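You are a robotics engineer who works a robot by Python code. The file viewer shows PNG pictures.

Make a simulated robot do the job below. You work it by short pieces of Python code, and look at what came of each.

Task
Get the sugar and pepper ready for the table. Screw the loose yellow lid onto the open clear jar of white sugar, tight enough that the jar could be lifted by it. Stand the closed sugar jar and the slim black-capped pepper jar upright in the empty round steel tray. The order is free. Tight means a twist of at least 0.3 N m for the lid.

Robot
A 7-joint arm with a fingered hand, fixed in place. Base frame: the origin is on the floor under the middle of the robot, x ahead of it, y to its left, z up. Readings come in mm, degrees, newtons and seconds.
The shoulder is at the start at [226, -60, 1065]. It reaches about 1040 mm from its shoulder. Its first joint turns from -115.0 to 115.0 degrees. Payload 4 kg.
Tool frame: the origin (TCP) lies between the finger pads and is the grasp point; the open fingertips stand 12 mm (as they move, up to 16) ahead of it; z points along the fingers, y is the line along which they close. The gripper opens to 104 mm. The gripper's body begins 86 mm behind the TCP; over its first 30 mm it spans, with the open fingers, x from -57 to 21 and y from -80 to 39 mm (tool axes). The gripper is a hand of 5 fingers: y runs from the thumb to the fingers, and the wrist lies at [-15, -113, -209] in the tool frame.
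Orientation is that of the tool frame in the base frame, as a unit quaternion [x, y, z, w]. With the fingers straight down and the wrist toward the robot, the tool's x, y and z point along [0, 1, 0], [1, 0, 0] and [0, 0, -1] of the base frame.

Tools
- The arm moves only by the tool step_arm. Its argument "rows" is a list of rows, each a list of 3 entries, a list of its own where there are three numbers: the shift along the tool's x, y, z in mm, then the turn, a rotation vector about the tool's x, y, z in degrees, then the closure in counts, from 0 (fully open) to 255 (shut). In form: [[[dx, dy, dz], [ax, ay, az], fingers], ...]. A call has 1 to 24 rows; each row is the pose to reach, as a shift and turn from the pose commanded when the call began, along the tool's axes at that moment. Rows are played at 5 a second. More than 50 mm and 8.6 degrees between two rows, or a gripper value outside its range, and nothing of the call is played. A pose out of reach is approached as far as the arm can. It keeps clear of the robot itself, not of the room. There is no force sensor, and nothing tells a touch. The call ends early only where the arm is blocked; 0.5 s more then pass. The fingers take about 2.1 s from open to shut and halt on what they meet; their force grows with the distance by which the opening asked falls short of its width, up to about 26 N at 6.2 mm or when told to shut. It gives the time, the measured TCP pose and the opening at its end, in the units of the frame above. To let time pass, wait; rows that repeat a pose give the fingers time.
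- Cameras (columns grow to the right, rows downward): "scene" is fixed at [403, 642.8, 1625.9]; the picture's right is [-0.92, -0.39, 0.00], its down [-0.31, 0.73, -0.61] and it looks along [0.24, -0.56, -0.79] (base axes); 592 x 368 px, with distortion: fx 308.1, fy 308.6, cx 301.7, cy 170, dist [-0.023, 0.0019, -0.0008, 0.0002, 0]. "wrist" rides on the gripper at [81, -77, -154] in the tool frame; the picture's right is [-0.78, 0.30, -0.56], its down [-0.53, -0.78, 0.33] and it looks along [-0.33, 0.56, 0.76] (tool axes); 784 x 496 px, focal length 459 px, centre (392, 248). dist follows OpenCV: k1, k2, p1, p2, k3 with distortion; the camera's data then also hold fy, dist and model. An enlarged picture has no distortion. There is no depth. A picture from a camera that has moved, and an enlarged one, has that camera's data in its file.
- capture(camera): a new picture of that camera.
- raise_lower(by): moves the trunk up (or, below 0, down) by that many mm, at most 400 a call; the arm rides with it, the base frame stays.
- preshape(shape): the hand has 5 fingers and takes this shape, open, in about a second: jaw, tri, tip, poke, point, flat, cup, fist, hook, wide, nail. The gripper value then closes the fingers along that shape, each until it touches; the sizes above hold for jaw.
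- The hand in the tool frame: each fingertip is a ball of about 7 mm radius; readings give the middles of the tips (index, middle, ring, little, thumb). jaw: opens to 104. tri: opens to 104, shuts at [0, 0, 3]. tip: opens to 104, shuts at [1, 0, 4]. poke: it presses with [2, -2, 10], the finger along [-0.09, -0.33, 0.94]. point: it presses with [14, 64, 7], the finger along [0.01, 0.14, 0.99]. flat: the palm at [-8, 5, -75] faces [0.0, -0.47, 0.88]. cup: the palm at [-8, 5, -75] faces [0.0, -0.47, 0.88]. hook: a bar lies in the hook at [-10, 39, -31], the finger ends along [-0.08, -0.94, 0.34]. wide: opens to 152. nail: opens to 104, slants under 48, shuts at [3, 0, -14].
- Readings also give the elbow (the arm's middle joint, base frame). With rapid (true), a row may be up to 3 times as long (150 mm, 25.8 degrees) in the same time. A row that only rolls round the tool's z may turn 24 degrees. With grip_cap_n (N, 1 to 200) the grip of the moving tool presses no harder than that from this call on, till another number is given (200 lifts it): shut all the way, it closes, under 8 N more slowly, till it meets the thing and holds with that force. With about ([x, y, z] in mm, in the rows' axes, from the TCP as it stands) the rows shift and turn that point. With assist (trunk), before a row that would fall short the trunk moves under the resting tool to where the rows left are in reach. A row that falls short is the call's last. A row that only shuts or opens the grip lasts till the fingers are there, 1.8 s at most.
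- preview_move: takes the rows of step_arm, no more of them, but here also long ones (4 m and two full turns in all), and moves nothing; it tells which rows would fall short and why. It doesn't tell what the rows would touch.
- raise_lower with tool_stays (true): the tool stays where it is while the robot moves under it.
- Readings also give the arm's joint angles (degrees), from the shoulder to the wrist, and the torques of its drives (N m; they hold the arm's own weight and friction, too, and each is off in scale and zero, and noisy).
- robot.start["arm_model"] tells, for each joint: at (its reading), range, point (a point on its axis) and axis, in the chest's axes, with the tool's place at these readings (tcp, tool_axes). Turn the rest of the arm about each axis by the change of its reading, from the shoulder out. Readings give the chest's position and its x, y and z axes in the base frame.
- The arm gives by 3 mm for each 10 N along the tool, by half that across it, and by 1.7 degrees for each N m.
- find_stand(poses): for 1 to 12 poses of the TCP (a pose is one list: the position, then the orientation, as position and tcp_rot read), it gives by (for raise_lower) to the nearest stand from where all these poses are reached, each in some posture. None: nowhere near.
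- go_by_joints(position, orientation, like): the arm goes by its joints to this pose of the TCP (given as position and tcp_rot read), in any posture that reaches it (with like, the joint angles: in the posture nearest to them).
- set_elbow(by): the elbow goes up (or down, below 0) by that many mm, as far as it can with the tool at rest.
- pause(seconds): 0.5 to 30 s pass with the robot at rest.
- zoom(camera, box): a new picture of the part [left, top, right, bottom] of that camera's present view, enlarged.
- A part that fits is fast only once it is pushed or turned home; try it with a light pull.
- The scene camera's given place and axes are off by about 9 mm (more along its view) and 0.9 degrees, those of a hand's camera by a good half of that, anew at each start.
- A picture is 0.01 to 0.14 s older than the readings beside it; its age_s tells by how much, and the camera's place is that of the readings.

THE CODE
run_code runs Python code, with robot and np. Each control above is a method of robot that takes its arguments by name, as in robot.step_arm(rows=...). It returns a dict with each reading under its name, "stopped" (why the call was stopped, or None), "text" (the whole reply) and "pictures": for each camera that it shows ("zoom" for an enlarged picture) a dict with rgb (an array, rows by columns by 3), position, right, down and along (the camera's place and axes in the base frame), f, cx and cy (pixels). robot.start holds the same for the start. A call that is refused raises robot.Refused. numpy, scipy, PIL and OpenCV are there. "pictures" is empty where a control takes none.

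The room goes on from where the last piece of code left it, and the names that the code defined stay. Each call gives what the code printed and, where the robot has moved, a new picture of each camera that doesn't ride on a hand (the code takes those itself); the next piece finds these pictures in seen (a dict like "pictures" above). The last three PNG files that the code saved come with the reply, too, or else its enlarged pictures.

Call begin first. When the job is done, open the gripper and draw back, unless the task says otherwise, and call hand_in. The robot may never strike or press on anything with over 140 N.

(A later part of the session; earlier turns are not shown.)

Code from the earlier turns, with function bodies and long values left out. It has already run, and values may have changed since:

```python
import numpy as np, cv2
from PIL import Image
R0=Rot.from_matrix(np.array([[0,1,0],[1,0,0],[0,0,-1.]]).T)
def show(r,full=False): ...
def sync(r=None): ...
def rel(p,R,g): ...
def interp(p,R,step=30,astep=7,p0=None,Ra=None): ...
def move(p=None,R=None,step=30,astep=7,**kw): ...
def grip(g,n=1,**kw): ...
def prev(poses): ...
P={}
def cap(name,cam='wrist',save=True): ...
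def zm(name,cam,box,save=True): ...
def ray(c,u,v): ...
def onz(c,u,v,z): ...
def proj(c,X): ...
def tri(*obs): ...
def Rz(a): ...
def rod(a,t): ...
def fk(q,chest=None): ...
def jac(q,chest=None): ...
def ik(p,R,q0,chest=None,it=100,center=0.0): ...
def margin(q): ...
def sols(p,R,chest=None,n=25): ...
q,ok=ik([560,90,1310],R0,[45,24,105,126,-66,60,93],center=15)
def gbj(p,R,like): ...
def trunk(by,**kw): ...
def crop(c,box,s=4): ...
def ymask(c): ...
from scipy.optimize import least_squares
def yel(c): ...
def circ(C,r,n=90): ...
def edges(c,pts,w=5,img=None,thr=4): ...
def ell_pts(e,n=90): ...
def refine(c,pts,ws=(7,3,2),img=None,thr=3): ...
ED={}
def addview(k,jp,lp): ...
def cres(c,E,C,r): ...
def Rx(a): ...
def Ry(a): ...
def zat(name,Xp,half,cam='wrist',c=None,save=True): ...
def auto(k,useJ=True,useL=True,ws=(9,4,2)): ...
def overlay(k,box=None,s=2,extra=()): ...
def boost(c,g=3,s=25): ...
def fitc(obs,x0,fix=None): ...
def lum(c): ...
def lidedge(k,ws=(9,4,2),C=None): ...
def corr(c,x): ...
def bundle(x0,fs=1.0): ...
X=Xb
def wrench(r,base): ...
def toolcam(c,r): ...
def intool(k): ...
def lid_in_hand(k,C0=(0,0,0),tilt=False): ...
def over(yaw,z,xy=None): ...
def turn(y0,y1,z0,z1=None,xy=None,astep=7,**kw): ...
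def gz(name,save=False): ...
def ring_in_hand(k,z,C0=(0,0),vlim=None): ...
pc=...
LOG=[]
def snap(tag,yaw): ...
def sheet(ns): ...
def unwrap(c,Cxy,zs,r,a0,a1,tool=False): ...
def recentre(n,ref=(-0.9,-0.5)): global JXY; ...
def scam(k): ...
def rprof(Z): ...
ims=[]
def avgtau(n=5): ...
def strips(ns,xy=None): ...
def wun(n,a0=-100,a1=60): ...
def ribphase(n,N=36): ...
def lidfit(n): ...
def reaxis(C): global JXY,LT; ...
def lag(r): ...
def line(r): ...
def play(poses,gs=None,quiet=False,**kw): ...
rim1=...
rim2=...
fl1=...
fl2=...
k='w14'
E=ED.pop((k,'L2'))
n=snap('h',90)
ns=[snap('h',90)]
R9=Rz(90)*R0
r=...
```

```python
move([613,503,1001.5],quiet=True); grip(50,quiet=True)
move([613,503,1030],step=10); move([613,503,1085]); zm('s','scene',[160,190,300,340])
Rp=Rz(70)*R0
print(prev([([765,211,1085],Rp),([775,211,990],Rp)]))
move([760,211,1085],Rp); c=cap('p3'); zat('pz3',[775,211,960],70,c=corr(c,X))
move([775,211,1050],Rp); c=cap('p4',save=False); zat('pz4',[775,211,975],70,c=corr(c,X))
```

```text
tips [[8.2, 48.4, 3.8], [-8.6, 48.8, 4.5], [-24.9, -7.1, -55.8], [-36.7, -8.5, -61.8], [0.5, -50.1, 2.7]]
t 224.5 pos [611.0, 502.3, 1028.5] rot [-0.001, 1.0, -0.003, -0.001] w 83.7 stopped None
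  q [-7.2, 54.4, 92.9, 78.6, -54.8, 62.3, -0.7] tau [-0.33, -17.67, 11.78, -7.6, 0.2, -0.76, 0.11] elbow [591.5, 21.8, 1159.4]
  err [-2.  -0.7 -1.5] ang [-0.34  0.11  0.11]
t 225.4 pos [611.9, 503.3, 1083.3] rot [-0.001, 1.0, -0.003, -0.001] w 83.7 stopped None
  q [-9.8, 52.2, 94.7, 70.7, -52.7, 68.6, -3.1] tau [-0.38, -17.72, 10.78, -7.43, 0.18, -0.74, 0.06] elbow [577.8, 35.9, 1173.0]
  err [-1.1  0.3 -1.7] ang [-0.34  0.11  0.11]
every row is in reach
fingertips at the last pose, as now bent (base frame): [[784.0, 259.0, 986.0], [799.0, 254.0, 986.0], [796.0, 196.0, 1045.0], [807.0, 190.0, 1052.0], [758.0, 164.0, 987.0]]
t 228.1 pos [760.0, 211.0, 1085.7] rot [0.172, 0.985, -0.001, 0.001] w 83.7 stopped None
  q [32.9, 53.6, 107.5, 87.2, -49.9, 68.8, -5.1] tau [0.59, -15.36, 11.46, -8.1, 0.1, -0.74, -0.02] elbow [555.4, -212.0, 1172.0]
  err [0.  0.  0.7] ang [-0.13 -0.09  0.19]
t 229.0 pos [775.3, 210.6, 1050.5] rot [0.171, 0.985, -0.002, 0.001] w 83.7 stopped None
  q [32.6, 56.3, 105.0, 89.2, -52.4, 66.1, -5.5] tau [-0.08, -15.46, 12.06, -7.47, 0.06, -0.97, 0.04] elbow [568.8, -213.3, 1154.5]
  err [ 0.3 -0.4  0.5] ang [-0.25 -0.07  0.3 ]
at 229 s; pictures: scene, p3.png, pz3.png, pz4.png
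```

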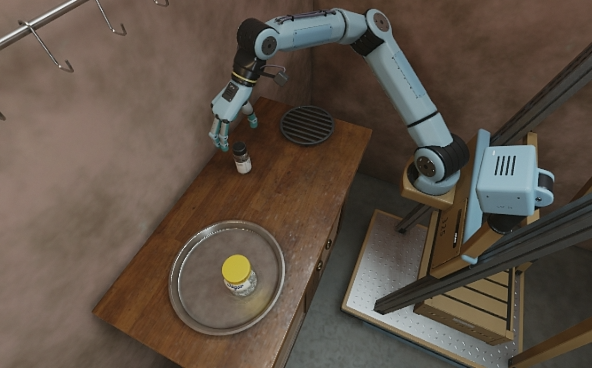

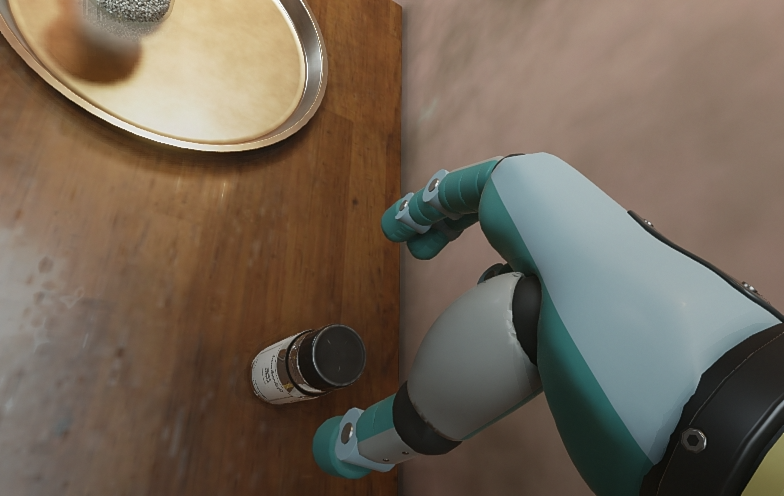

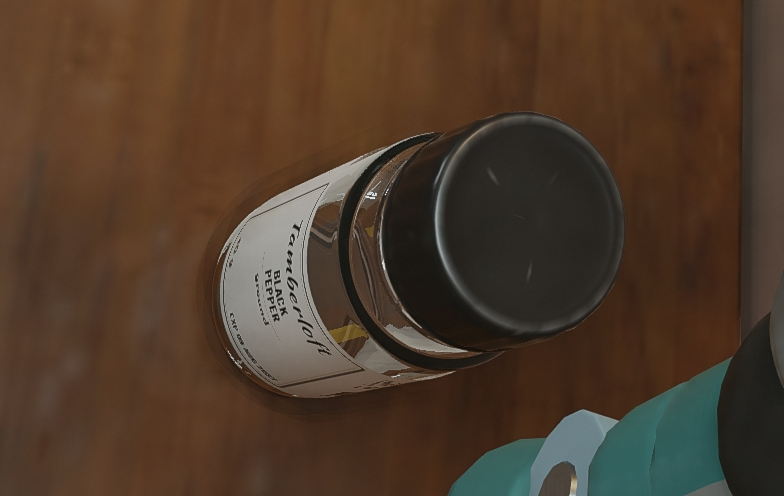

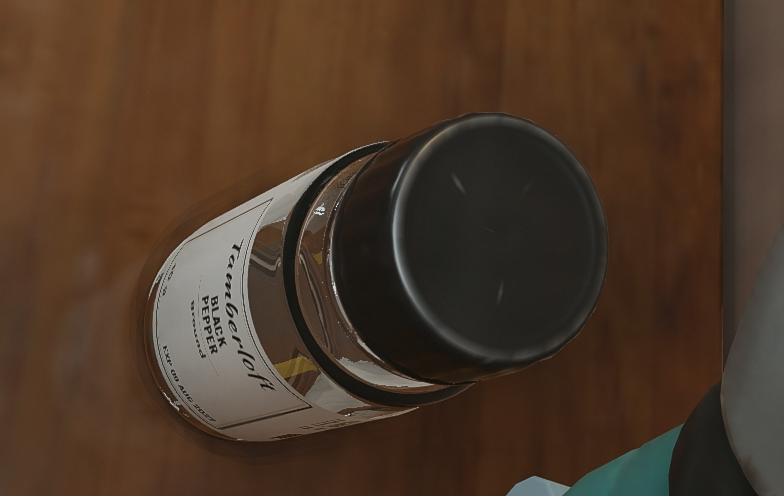

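```python
c3=[(530,112),(480,128),(445,175),(435,225),(455,288),(490,322),(530,337),(580,320),(615,270),(624,220),(605,160),(570,124)]
c4=[(495,113),(445,127),(405,175),(392,230),(410,295),(455,345),(500,366),(560,345),(598,295),(608,245),(585,175),(545,128)]
pf=fitc([('p2',pc),('pz3',c3),('pz4',c4)],[775,211,1004,18]); print(pf)
for a,b_,c_ in (((402,137),(491,176),(458,184)),((479,161),(530,272),(501,292))):
    print(tri((corr(P['p2'],X),*a),(corr(P['pz3'],X),*b_),(corr(P['pz4'],X),*c_)))
q=pf[0]
print('cap bottom',fitc([('pz4',[(332,245),(342,300),(375,350),(430,380)]),('p2',[(340,170),(365,215),(420,247),(460,255)])],[775,211,985,19],{0:q[0],1:q[1]}))
print('base',fitc([('p2',[(245,365),(265,405),(310,431),(350,436),(385,422)])],[775,211,902,21],{0:q[0],1:q[1]}))
```

```text
Traceback (most recent call last):
  File "code51", line 4, in <module>
    pf=fitc([('p2',pc),('pz3',c3),('pz4',c4)],[775,211,1004,18]); print(pf)
  File "code16", line 7, in fitc
    s=least_squares(f,x0); return s.x.round(1),np.abs(s.fun).max().round(1)
  File "code16", line 4, in f
    o=[cres(corr(P[k],X) if k[0]!='s' else P[k],np.array(E,float),x[:3],x[3]) for k,E in obs]
       ~~~~^^^^^^^^^^^^^^^^^^^^^^^^^^^^^^^^^^^^^^^^^^^^^^^^^^^^^^^^^^^^^^^^^^
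  File "code11", line 24, in cres
    D=c['along']+((E[:,0]-c['cx'])/c['f'])[:,None]*c['right']+((E[:,1]-c['cy'])/c['f'])[:,None]*c['down']
                   ~^^^^^
IndexError: too many indices for array: array is 1-dimensional, but 2 were indexed
at 229 s; pictures: none, as the robot has not moved
```

```python
c2=[(410,67),(372,90),(366,120),(378,155),(415,187),(465,206),(505,196),(523,165),(510,122),(465,83)]
pf=fitc([('p2',c2),('pz3',c3),('pz4',c4)],[775,211,1004,18]); print(pf)
for a,b_,c_ in (((402,137),(491,176),(458,184)),((479,161),(530,272),(501,292))):
    print(tri((corr(P['p2'],X),*a),(corr(P['pz3'],X),*b_),(corr(P['pz4'],X),*c_)))
q=pf[0]
print('cap bottom',fitc([('pz4',[(332,245),(342,300),(375,350),(430,380)]),('p2',[(340,170),(365,215),(420,247),(460,255)])],[775,211,985,19],{0:q[0],1:q[1]}))
print('base',fitc([('p2',[(245,365),(265,405),(310,431),(350,436),(385,422)])],[775,211,902,21],{0:q[0],1:q[1]}))
```

```text
(array([ 779.9,  209.8, 1003.9,   17.9]), np.float64(2.3))
(array([ 772.69745516,  216.70786837, 1002.45798678]), [1.5, 0.2, 1.7])
(array([ 779.74401787,  201.42323032, 1004.21690771]), [1.0, 0.5, 1.4])
cap bottom (array([779.9, 209.8, 991.3,  21.9]), np.float64(0.7))
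base (array([779.9, 209.8, 902.4,  19.8]), np.float64(1.7))
at 229 s; pictures: none, as the robot has not moved
```

```python
print('p4 only',fitc([('pz4',c4)],[775,211,1004,18],{2:1004}),'p3 only',fitc([('pz3',c3)],[775,211,1004,18],{2:1004}))
print('shoulder',fitc([('pz4',[(285,280),(292,215),(330,165),(300,340),(345,388),(400,406)])],[779,210,975,21],{0:779,1:209.5,3:21}))
move([779,209.5,1015],step=12); move([779,209.5,990],step=8); cap('p5'); zm('s','scene',[200,100,290,190])
```

```text
p4 only (array([ 779. ,  208.4, 1004. ,   17.7]), np.float64(0.7)) p3 only (array([ 780.4,  210.1, 1004. ,   17.8]), np.float64(0.6))
shoulder (array([779. , 209.5, 971.3,  21. ]), np.float64(0.8))
t 230.0 pos [779.2, 209.3, 1016.7] rot [0.171, 0.985, -0.002, 0.001] w 83.7 stopped None
  q [33.4, 58.2, 103.2, 92.8, -54.5, 62.9, -4.7] tau [1.3, -15.38, 12.74, -6.74, 0.05, -0.92, 0.15] elbow [571.1, -224.5, 1142.0]
  err [ 0.2 -0.2  1.7] ang [-0.25 -0.07  0.3 ]
t 231.2 pos [778.9, 209.8, 990.4] rot [0.172, 0.985, -0.002, 0.001] w 83.7 stopped None
  q [34.0, 59.1, 101.5, 95.6, -55.7, 60.0, -4.1] tau [-0.09, -15.83, 12.28, -6.5, 0.0, -0.89, 0.17] elbow [574.3, -227.5, 1135.4]
  err [-0.1  0.3  0.4] ang [-0.25 -0.07  0.19]
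at 231 s; pictures: scene, p5.png, s.png
```

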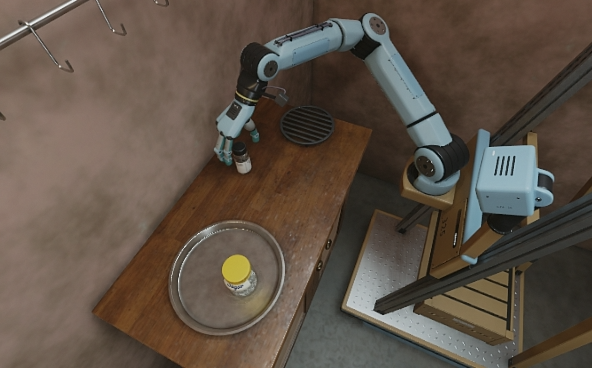

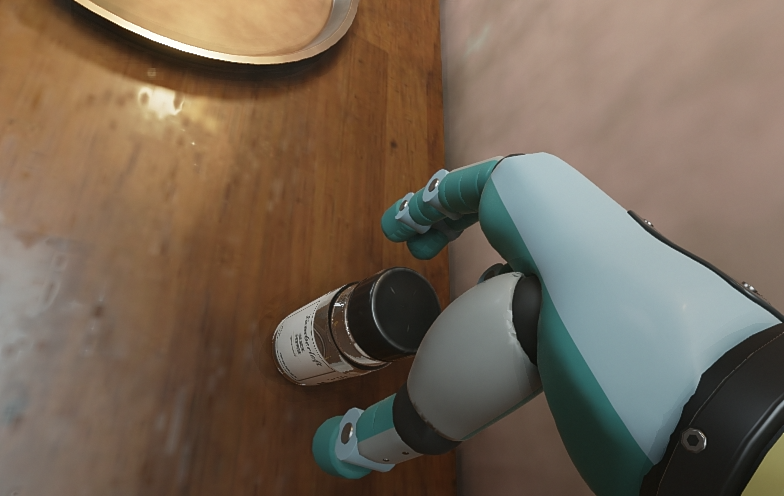

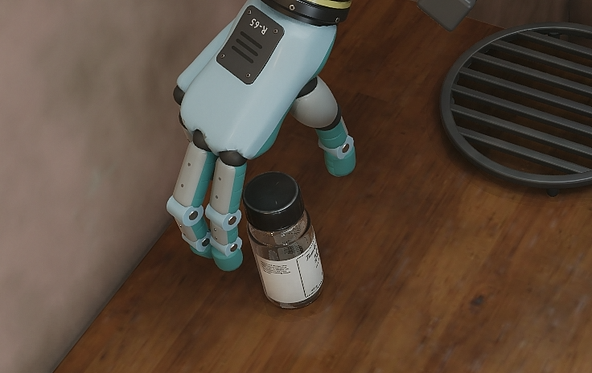

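```python
print(fitc([('p5',[(398,267),(378,277),(370,298),(376,325),(395,347),(425,277),(439,300)])],[779,210,1004,18],{2:1004,3:17.8}))
move([779.3,209.3,997.5]); grip(125,quiet=True); grip(255,grip_cap_n=5,quiet=True); r=grip(255,grip_cap_n=14); zm('q0','wrist',[220,220,520,450])
move([779.3,209.3,1006],step=3); zm('q1','wrist',[220,220,520,450]); zm('s','scene',[215,125,275,185])
```

```text
(array([ 779.7,  209. , 1004. ,   17.8]), np.float64(0.3))
t 231.9 pos [778.3, 210.6, 998.0] rot [0.171, 0.985, -0.002, 0.001] w 83.7 stopped None
  q [33.9, 58.6, 101.8, 94.7, -55.0, 60.7, -4.5] tau [0.3, -15.9, 13.04, -6.88, 0.22, -0.74, 0.12] elbow [573.3, -226.4, 1139.1]
  err [-1.   1.3  0.5] ang [-0.25 -0.07  0.3 ]
  tips [[8.3, 34.0, 3.9], [-9.3, 34.0, 4.2], [-24.9, -7.3, -54.2], [-35.9, -7.4, -62.0], [-0.3, -33.2, 3.2]]
  tips [[8.6, 20.6, 4.6], [-9.1, 24.4, 3.7], [-25.0, -6.6, -57.8], [-36.3, -8.3, -64.3], [0.2, -26.2, 2.6]]
t 235.2 pos [778.3, 210.4, 997.5] rot [0.172, 0.985, -0.002, 0.001] w 30.6 stopped None
  q [33.9, 58.7, 101.8, 94.7, -55.1, 60.7, -4.5] tau [0.46, -16.28, 13.49, -7.35, 0.14, -0.98, 0.17] elbow [573.1, -225.8, 1137.9]
  err [-1.   1.1  0. ] ang [-0.25 -0.07  0.19]
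  tips [[9.4, 20.1, 4.2], [-8.7, 21.8, 4.2], [-24.8, -6.3, -64.4], [-36.4, -6.2, -69.3], [0.5, -25.8, 3.3]]
t 236.4 pos [779.4, 210.3, 1006.9] rot [0.171, 0.985, -0.002, 0.001] w 30.4 stopped None
  q [33.5, 58.7, 102.7, 93.6, -55.0, 62.1, -4.5] tau [0.97, -15.74, 13.57, -7.15, 0.1, -0.94, 0.12] elbow [572.8, -224.2, 1138.3]
  err [0.1 1.  0.9] ang [-0.25 -0.07  0.3 ]
at 237 s; pictures: scene, q0.png, q1.png, s.png
```

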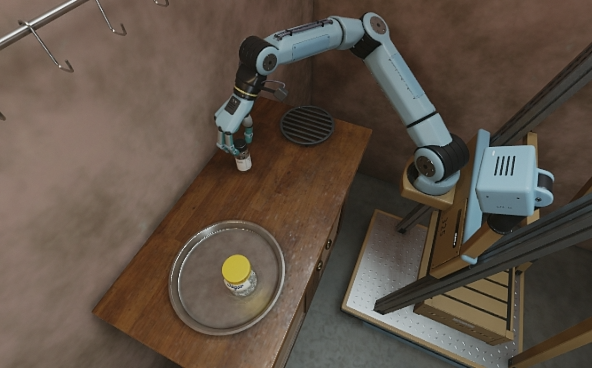

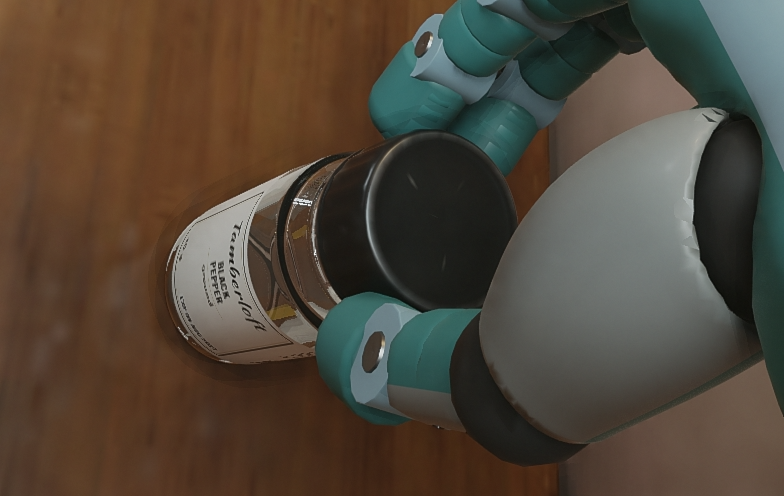

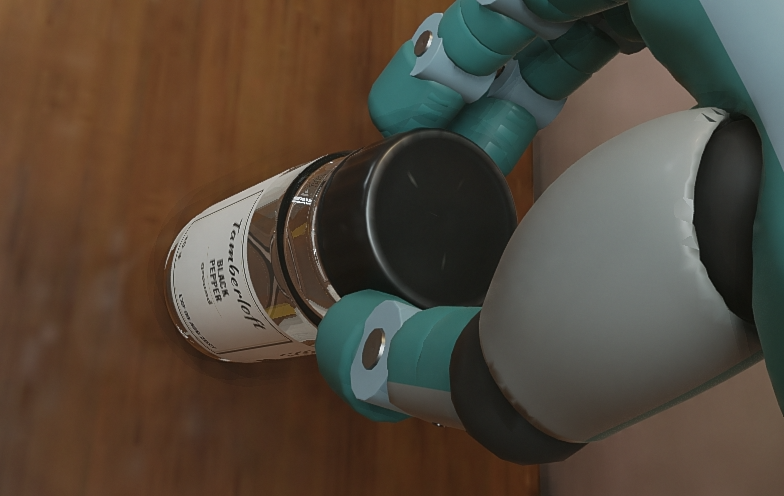

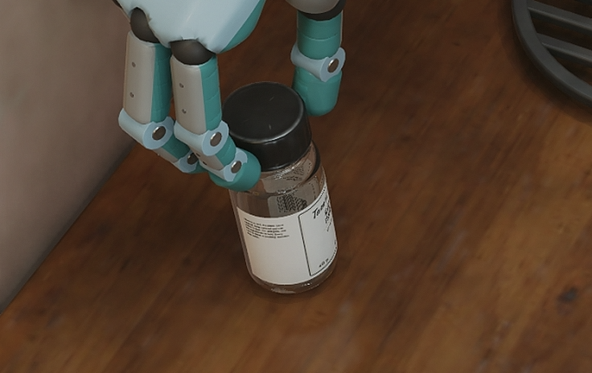

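```python
print(prev([([779,209,1052],Rp),([706,494,1052],R9),([706,494,998],R9)]))
move([779.3,209.3,1052],Rp,step=12); r=move([706,494,1052],R9,step=18)
if not r['stopped']:
    move([706,494,1015],step=10); move([706,494,1009]); b=move([706,494,1006.5],quiet=True); b=avgtau(3)
    for z in (1004.5,1003,1001.7,1000.5,999.3,998):
        r=move([706,494,z],quiet=True); r=avgtau(2); W=wrench(r,b); print(z,r['position'],W.round(1))
        if W[2]>3.0: break
zm('q2','wrist',[220,220,520,450]); zm('s','scene',[160,190,300,340])
```

```text
every row is in reach
fingertips at the last pose, as now bent (base frame): [[697.0, 515.0, 993.0], [715.0, 516.0, 993.0], [731.0, 489.0, 1062.0], [743.0, 488.0, 1068.0], [705.0, 469.0, 994.0]]
t 237.9 pos [780.2, 208.2, 1053.3] rot [0.172, 0.985, -0.002, 0.001] w 29.3 stopped None
  q [32.4, 56.3, 104.9, 88.3, -52.3, 66.6, -6.1] tau [-0.2, -15.62, 13.8, -6.98, 0.19, -0.88, 0.16] elbow [568.0, -213.4, 1152.5]
  err [ 0.9 -1.1  1.3] ang [-0.25 -0.07  0.19]
t 241.7 pos [705.6, 496.2, 1050.2] rot [0.004, 1.0, -0.004, 0.001] w 28.8 stopped None
  q [-10.9, 58.2, 92.7, 60.5, -54.5, 71.5, -13.5] tau [-0.16, -19.66, 11.05, -6.01, 0.25, -1.0, 0.13] elbow [598.1, 46.1, 1136.7]
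  err [-0.4  2.2 -1.8] ang [-0.46 -0.11 -0.46]
t 242.9 pos [705.6, 494.8, 1014.2] rot [-0.001, 1.0, -0.001, -0.001] w 28.8 stopped None
  q [-8.4, 60.8, 92.6, 66.5, -56.2, 67.1, -12.1] tau [0.84, -20.13, 12.52, -5.61, 0.37, -1.03, 0.08] elbow [614.5, 33.4, 1118.6]
  err [-0.4  0.8 -0.8] ang [-0.11  0.11  0.11]
t 243.5 pos [705.4, 494.4, 1008.8] rot [-0.001, 1.0, 0.0, -0.001] w 28.8 stopped None
  q [-8.1, 61.0, 92.3, 67.2, -56.3, 66.4, -12.0] tau [0.23, -19.89, 12.01, -6.18, 0.26, -0.95, 0.06] elbow [616.8, 31.5, 1119.0]
  err [-0.6  0.4 -0.2] ang [0.   0.11 0.11]
1004.5 [706.3, 494.8, 1002.8] [ 1.   1.8  0.8 -0.6  0.2  0.1]
1003 [704.4, 494.9, 1002.3] [ 0.8  1.1  0.5 -0.3  0.1  0.1]
1001.7 [705.0, 495.6, 1001.3] [-0.4 -0.5  2.9  0.4  0.2  0.2]
1000.5 [705.0, 495.7, 1001.3] [0.5 0.5 4.5 0.3 0.5 0.4]
at 249 s; pictures: scene, q2.png, s.png
```

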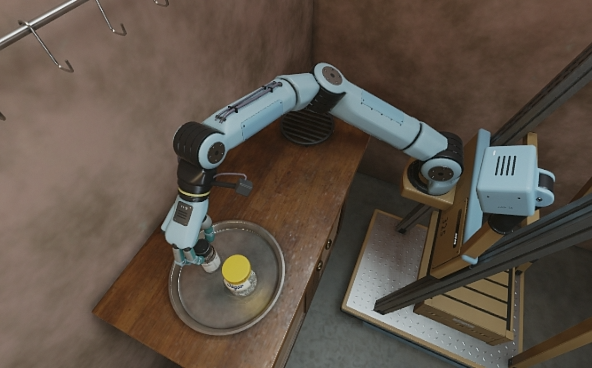

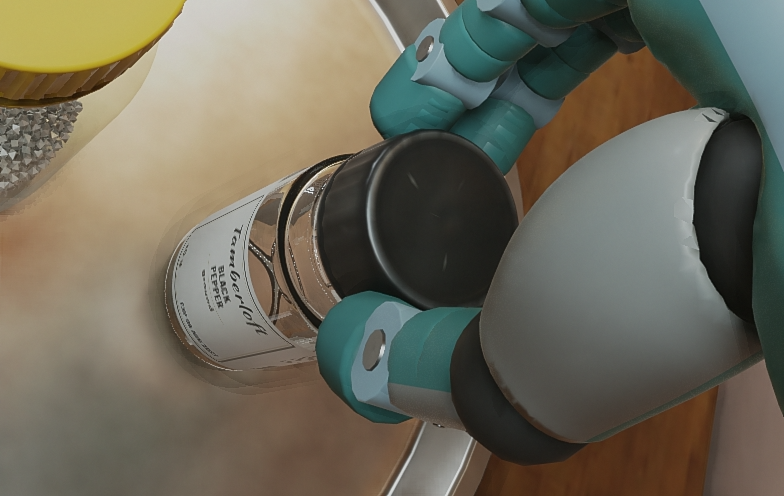

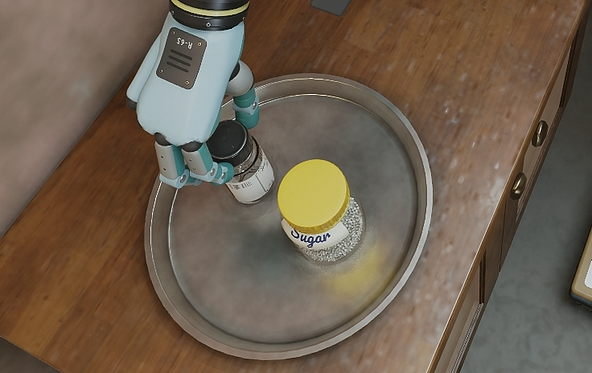

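```python
move([706,494,1001.0],quiet=True); grip(150,quiet=True); grip(60,quiet=True)
move([706,494,1030],step=8); move([706,494,1100]); 
r=move([690,330,1110]); grip(0,quiet=True,grip_cap_n=200)
Rt3=Rx(25)*R9
print(prev([([700,330,1080],Rt3)]))
move([700,330,1080],Rt3); robot.pause(seconds=2)
c=cap('f1'); zat('f2',[613,503,965],70,c=corr(c,X)); zm('s','scene',[150,90,390,345])
```

```text
tips [[8.6, 29.1, 3.7], [-8.5, 28.3, 4.3], [-25.2, -7.1, -56.5], [-35.6, -9.2, -64.7], [1.0, -29.4, 2.8]]
  tips [[8.3, 45.9, 4.1], [-9.9, 46.8, 3.4], [-25.2, -7.0, -55.2], [-36.4, -8.8, -61.7], [0.0, -47.1, 2.7]]
t 253.4 pos [706.6, 493.8, 1029.3] rot [-0.001, 1.0, 0.0, -0.001] w 80.6 stopped None
  q [-9.2, 59.9, 93.1, 64.1, -55.4, 69.0, -12.9] tau [-0.03, -20.02, 11.43, -5.37, 0.41, -0.93, 0.13] elbow [607.3, 38.2, 1121.5]
  err [ 0.6 -0.2 -0.7] ang [0.   0.11 0.11]
t 254.5 pos [706.6, 494.7, 1097.2] rot [-0.001, 1.0, 0.0, -0.001] w 80.7 stopped None
  q [-14.4, 56.3, 93.8, 51.8, -53.5, 77.2, -16.4] tau [-0.26, -20.23, 10.11, -5.58, 0.27, -0.78, 0.11] elbow [584.4, 66.2, 1148.5]
  err [ 0.6  0.7 -2.8] ang [0.   0.11 0.11]
t 256.3 pos [690.6, 330.1, 1110.0] rot [-0.002, 1.0, -0.002, 0.001] w 80.7 stopped None
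  q [15.1, 53.9, 107.0, 79.2, -46.9, 74.2, -13.8] tau [-0.33, -16.09, 10.8, -7.28, 0.49, -0.79, 0.09] elbow [590.9, -107.7, 1170.1]
  err [0.6 0.1 0. ] ang [-0.23 -0.11  0.23]
  tips [[9.8, 58.6, 2.4], [-9.3, 59.2, 4.2], [-25.2, -7.0, -55.2], [-36.4, -8.8, -61.7], [-0.8, -60.3, 1.5]]
every row is in reach
fingertips at the last pose, as now bent (base frame): [[691.0, 384.0, 1101.0], [709.0, 385.0, 1101.0], [725.0, 301.0, 1127.0], [736.0, 296.0, 1132.0], [700.0, 276.0, 1054.0]]
t 262.9 pos [700.7, 330.2, 1079.6] rot [0.001, 0.977, 0.215, 0.002] w 97.7 stopped None
  q [26.2, 68.3, 113.9, 97.3, -52.4, 48.1, -12.6] tau [0.93, -16.29, 13.83, -5.44, 0.45, -1.17, 0.13] elbow [620.3, -198.6, 1083.5]
  err [ 0.7  0.2 -0.4] ang [-0.18 -0.2  -0.16]
at 265 s; pictures: scene, f1.png, f2.png, s.png
```

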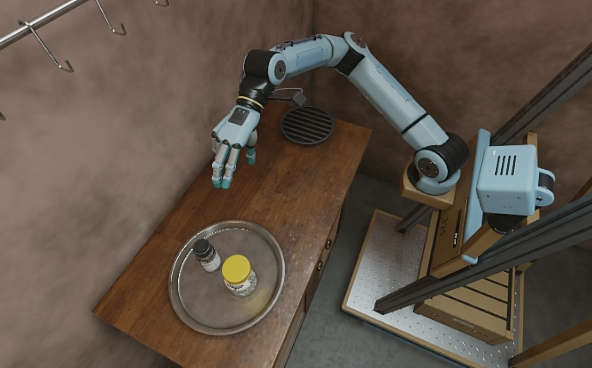

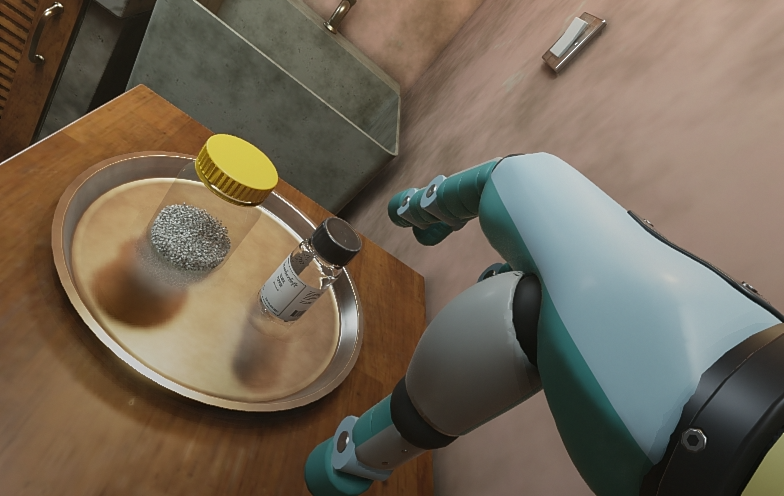

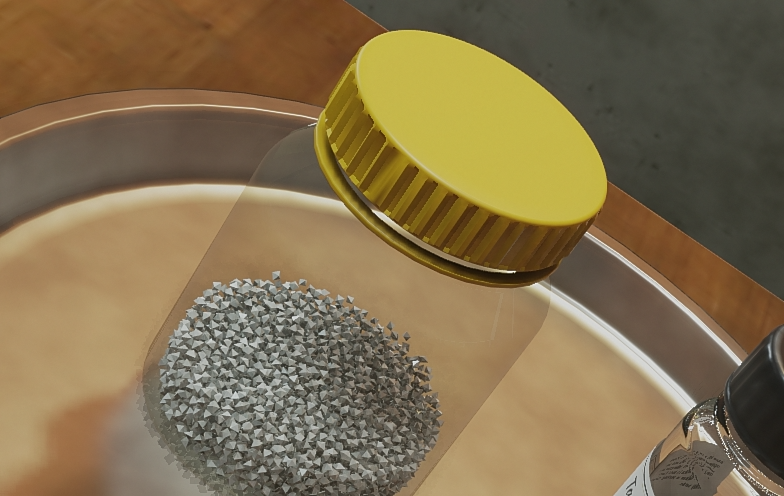

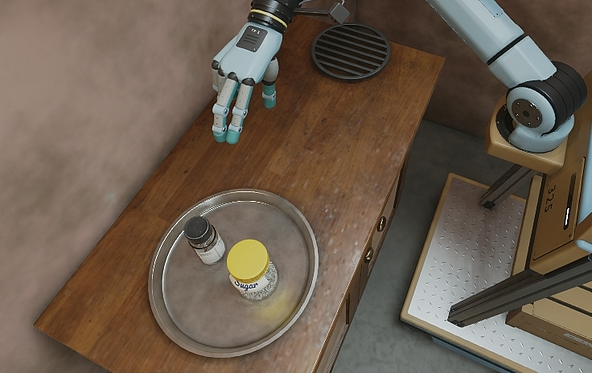

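```python
def gap(n):
    C=lidfit(n); c=intool(n); out=[]
    d=np.arange(8,28,0.1); u=unwrap(c,C[:2],C[2]+d,28.9,-55,-30).astype(float)
    return d,u.mean(1)
import matplotlib; 
ims=[]
names=[l[0] for l in LOG]; print(names)
for n in ('a_0','a_3','a_5','a_6','b_9','b_11','b_12','b_14','c_21',names[-7],names[-4],names[-1]):
    C=lidfit(n); u=unwrap(intool(n),C[:2],C[2]+np.arange(-2,28,0.06),28.9,-58,-28).copy()
    cv2.putText(u,n,(5,20),0,0.6,(255,255,255),1); ims.append(u)
Image.fromarray(np.hstack(ims)).save('m.png')
t2=[(357,65),(375,38),(410,30),(470,43),(540,82),(590,135),(607,185),(590,218),(545,226),(480,207),(410,155),(370,105)]
c=corr(P['f2'],X); E=np.array(t2,float)
def ft(x):
    n=np.array([x[3],x[4],1.]); D=c['along']+((E[:,0]-c['cx'])/c['f'])[:,None]*c['right']+((E[:,1]-c['cy'])/c['f'])[:,None]*c['down']
    Xp=c['position']+D*(((x[:3]-c['position'])@n)/(D@n))[:,None]; return np.linalg.norm(Xp-x[:3],axis=1)-28.7
s=least_squares(ft,[613,503,1005,0,0]); print(s.x[:3].round(1),np.degrees(s.x[3:]).round(1))
```

```text
Traceback (most recent call last):
  File "code57", line 6, in <module>
    import matplotlib;
    ^^^^^^^^^^^^^^^^^
ModuleNotFoundError: No module named 'matplotlib'
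at 265 s; pictures: none, as the robot has not moved
```

```python
ims=[]
names=[l[0] for l in LOG]; print(names)
for n in ('a_0','a_3','a_5','a_6','b_9','b_11','b_12','b_14','c_21',names[-7],names[-4],names[-1]):
    C=lidfit(n); u=unwrap(intool(n),C[:2],C[2]+np.arange(-2,28,0.06),28.9,-58,-28).copy()
    cv2.putText(u,n,(5,20),0,0.6,(255,255,255),1); ims.append(u)
Image.fromarray(np.hstack(ims)).save('m.png')
t2=[(357,65),(375,38),(410,30),(470,43),(540,82),(590,135),(607,185),(590,218),(545,226),(480,207),(410,155),(370,105)]
c=corr(P['f2'],X); E=np.array(t2,float)
def ft(x):
    n=np.array([x[3],x[4],1.]); D=c['along']+((E[:,0]-c['cx'])/c['f'])[:,None]*c['right']+((E[:,1]-c['cy'])/c['f'])[:,None]*c['down']
    Xp=c['position']+D*(((x[:3]-c['position'])@n)/(D@n))[:,None]; return np.linalg.norm(Xp-x[:3],axis=1)-28.7
s=least_squares(ft,[613,503,1005,0,0]); print(s.x[:3].round(1),np.degrees(s.x[3:]).round(1))
```

```text
['a_0', 'a_1', 'a_2', 'a_3', 'a_4', 'a_5', 'a_6', 'a_7', 'a_8', 'b_9', 'b_10', 'b_11', 'b_12', 'b_13', 'b_14', 'b_15', 'c_16', 'c_17', 'c_18', 'c_19', 'c_20', 'c_21', 'd_22', 'd_23', 'e_24', 'e_25', 'e_26', 'f_27', 'f_28', 'f_29', 'f_30', 'f_31', 'g_32', 'h_33', 'h_34', 'h_35']
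[ 615.1  506.6 1003.6] [ 0.7 -1.1]
at 265 s; pictures: m.png
```

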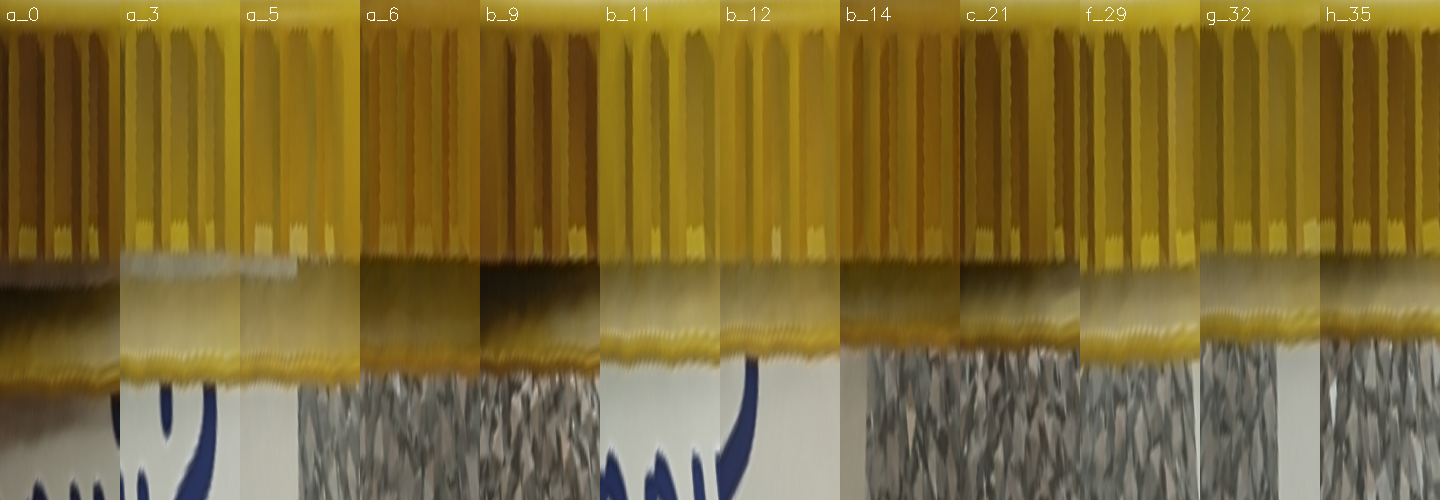

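Request:
hand_in()

```text
Handed in.
```

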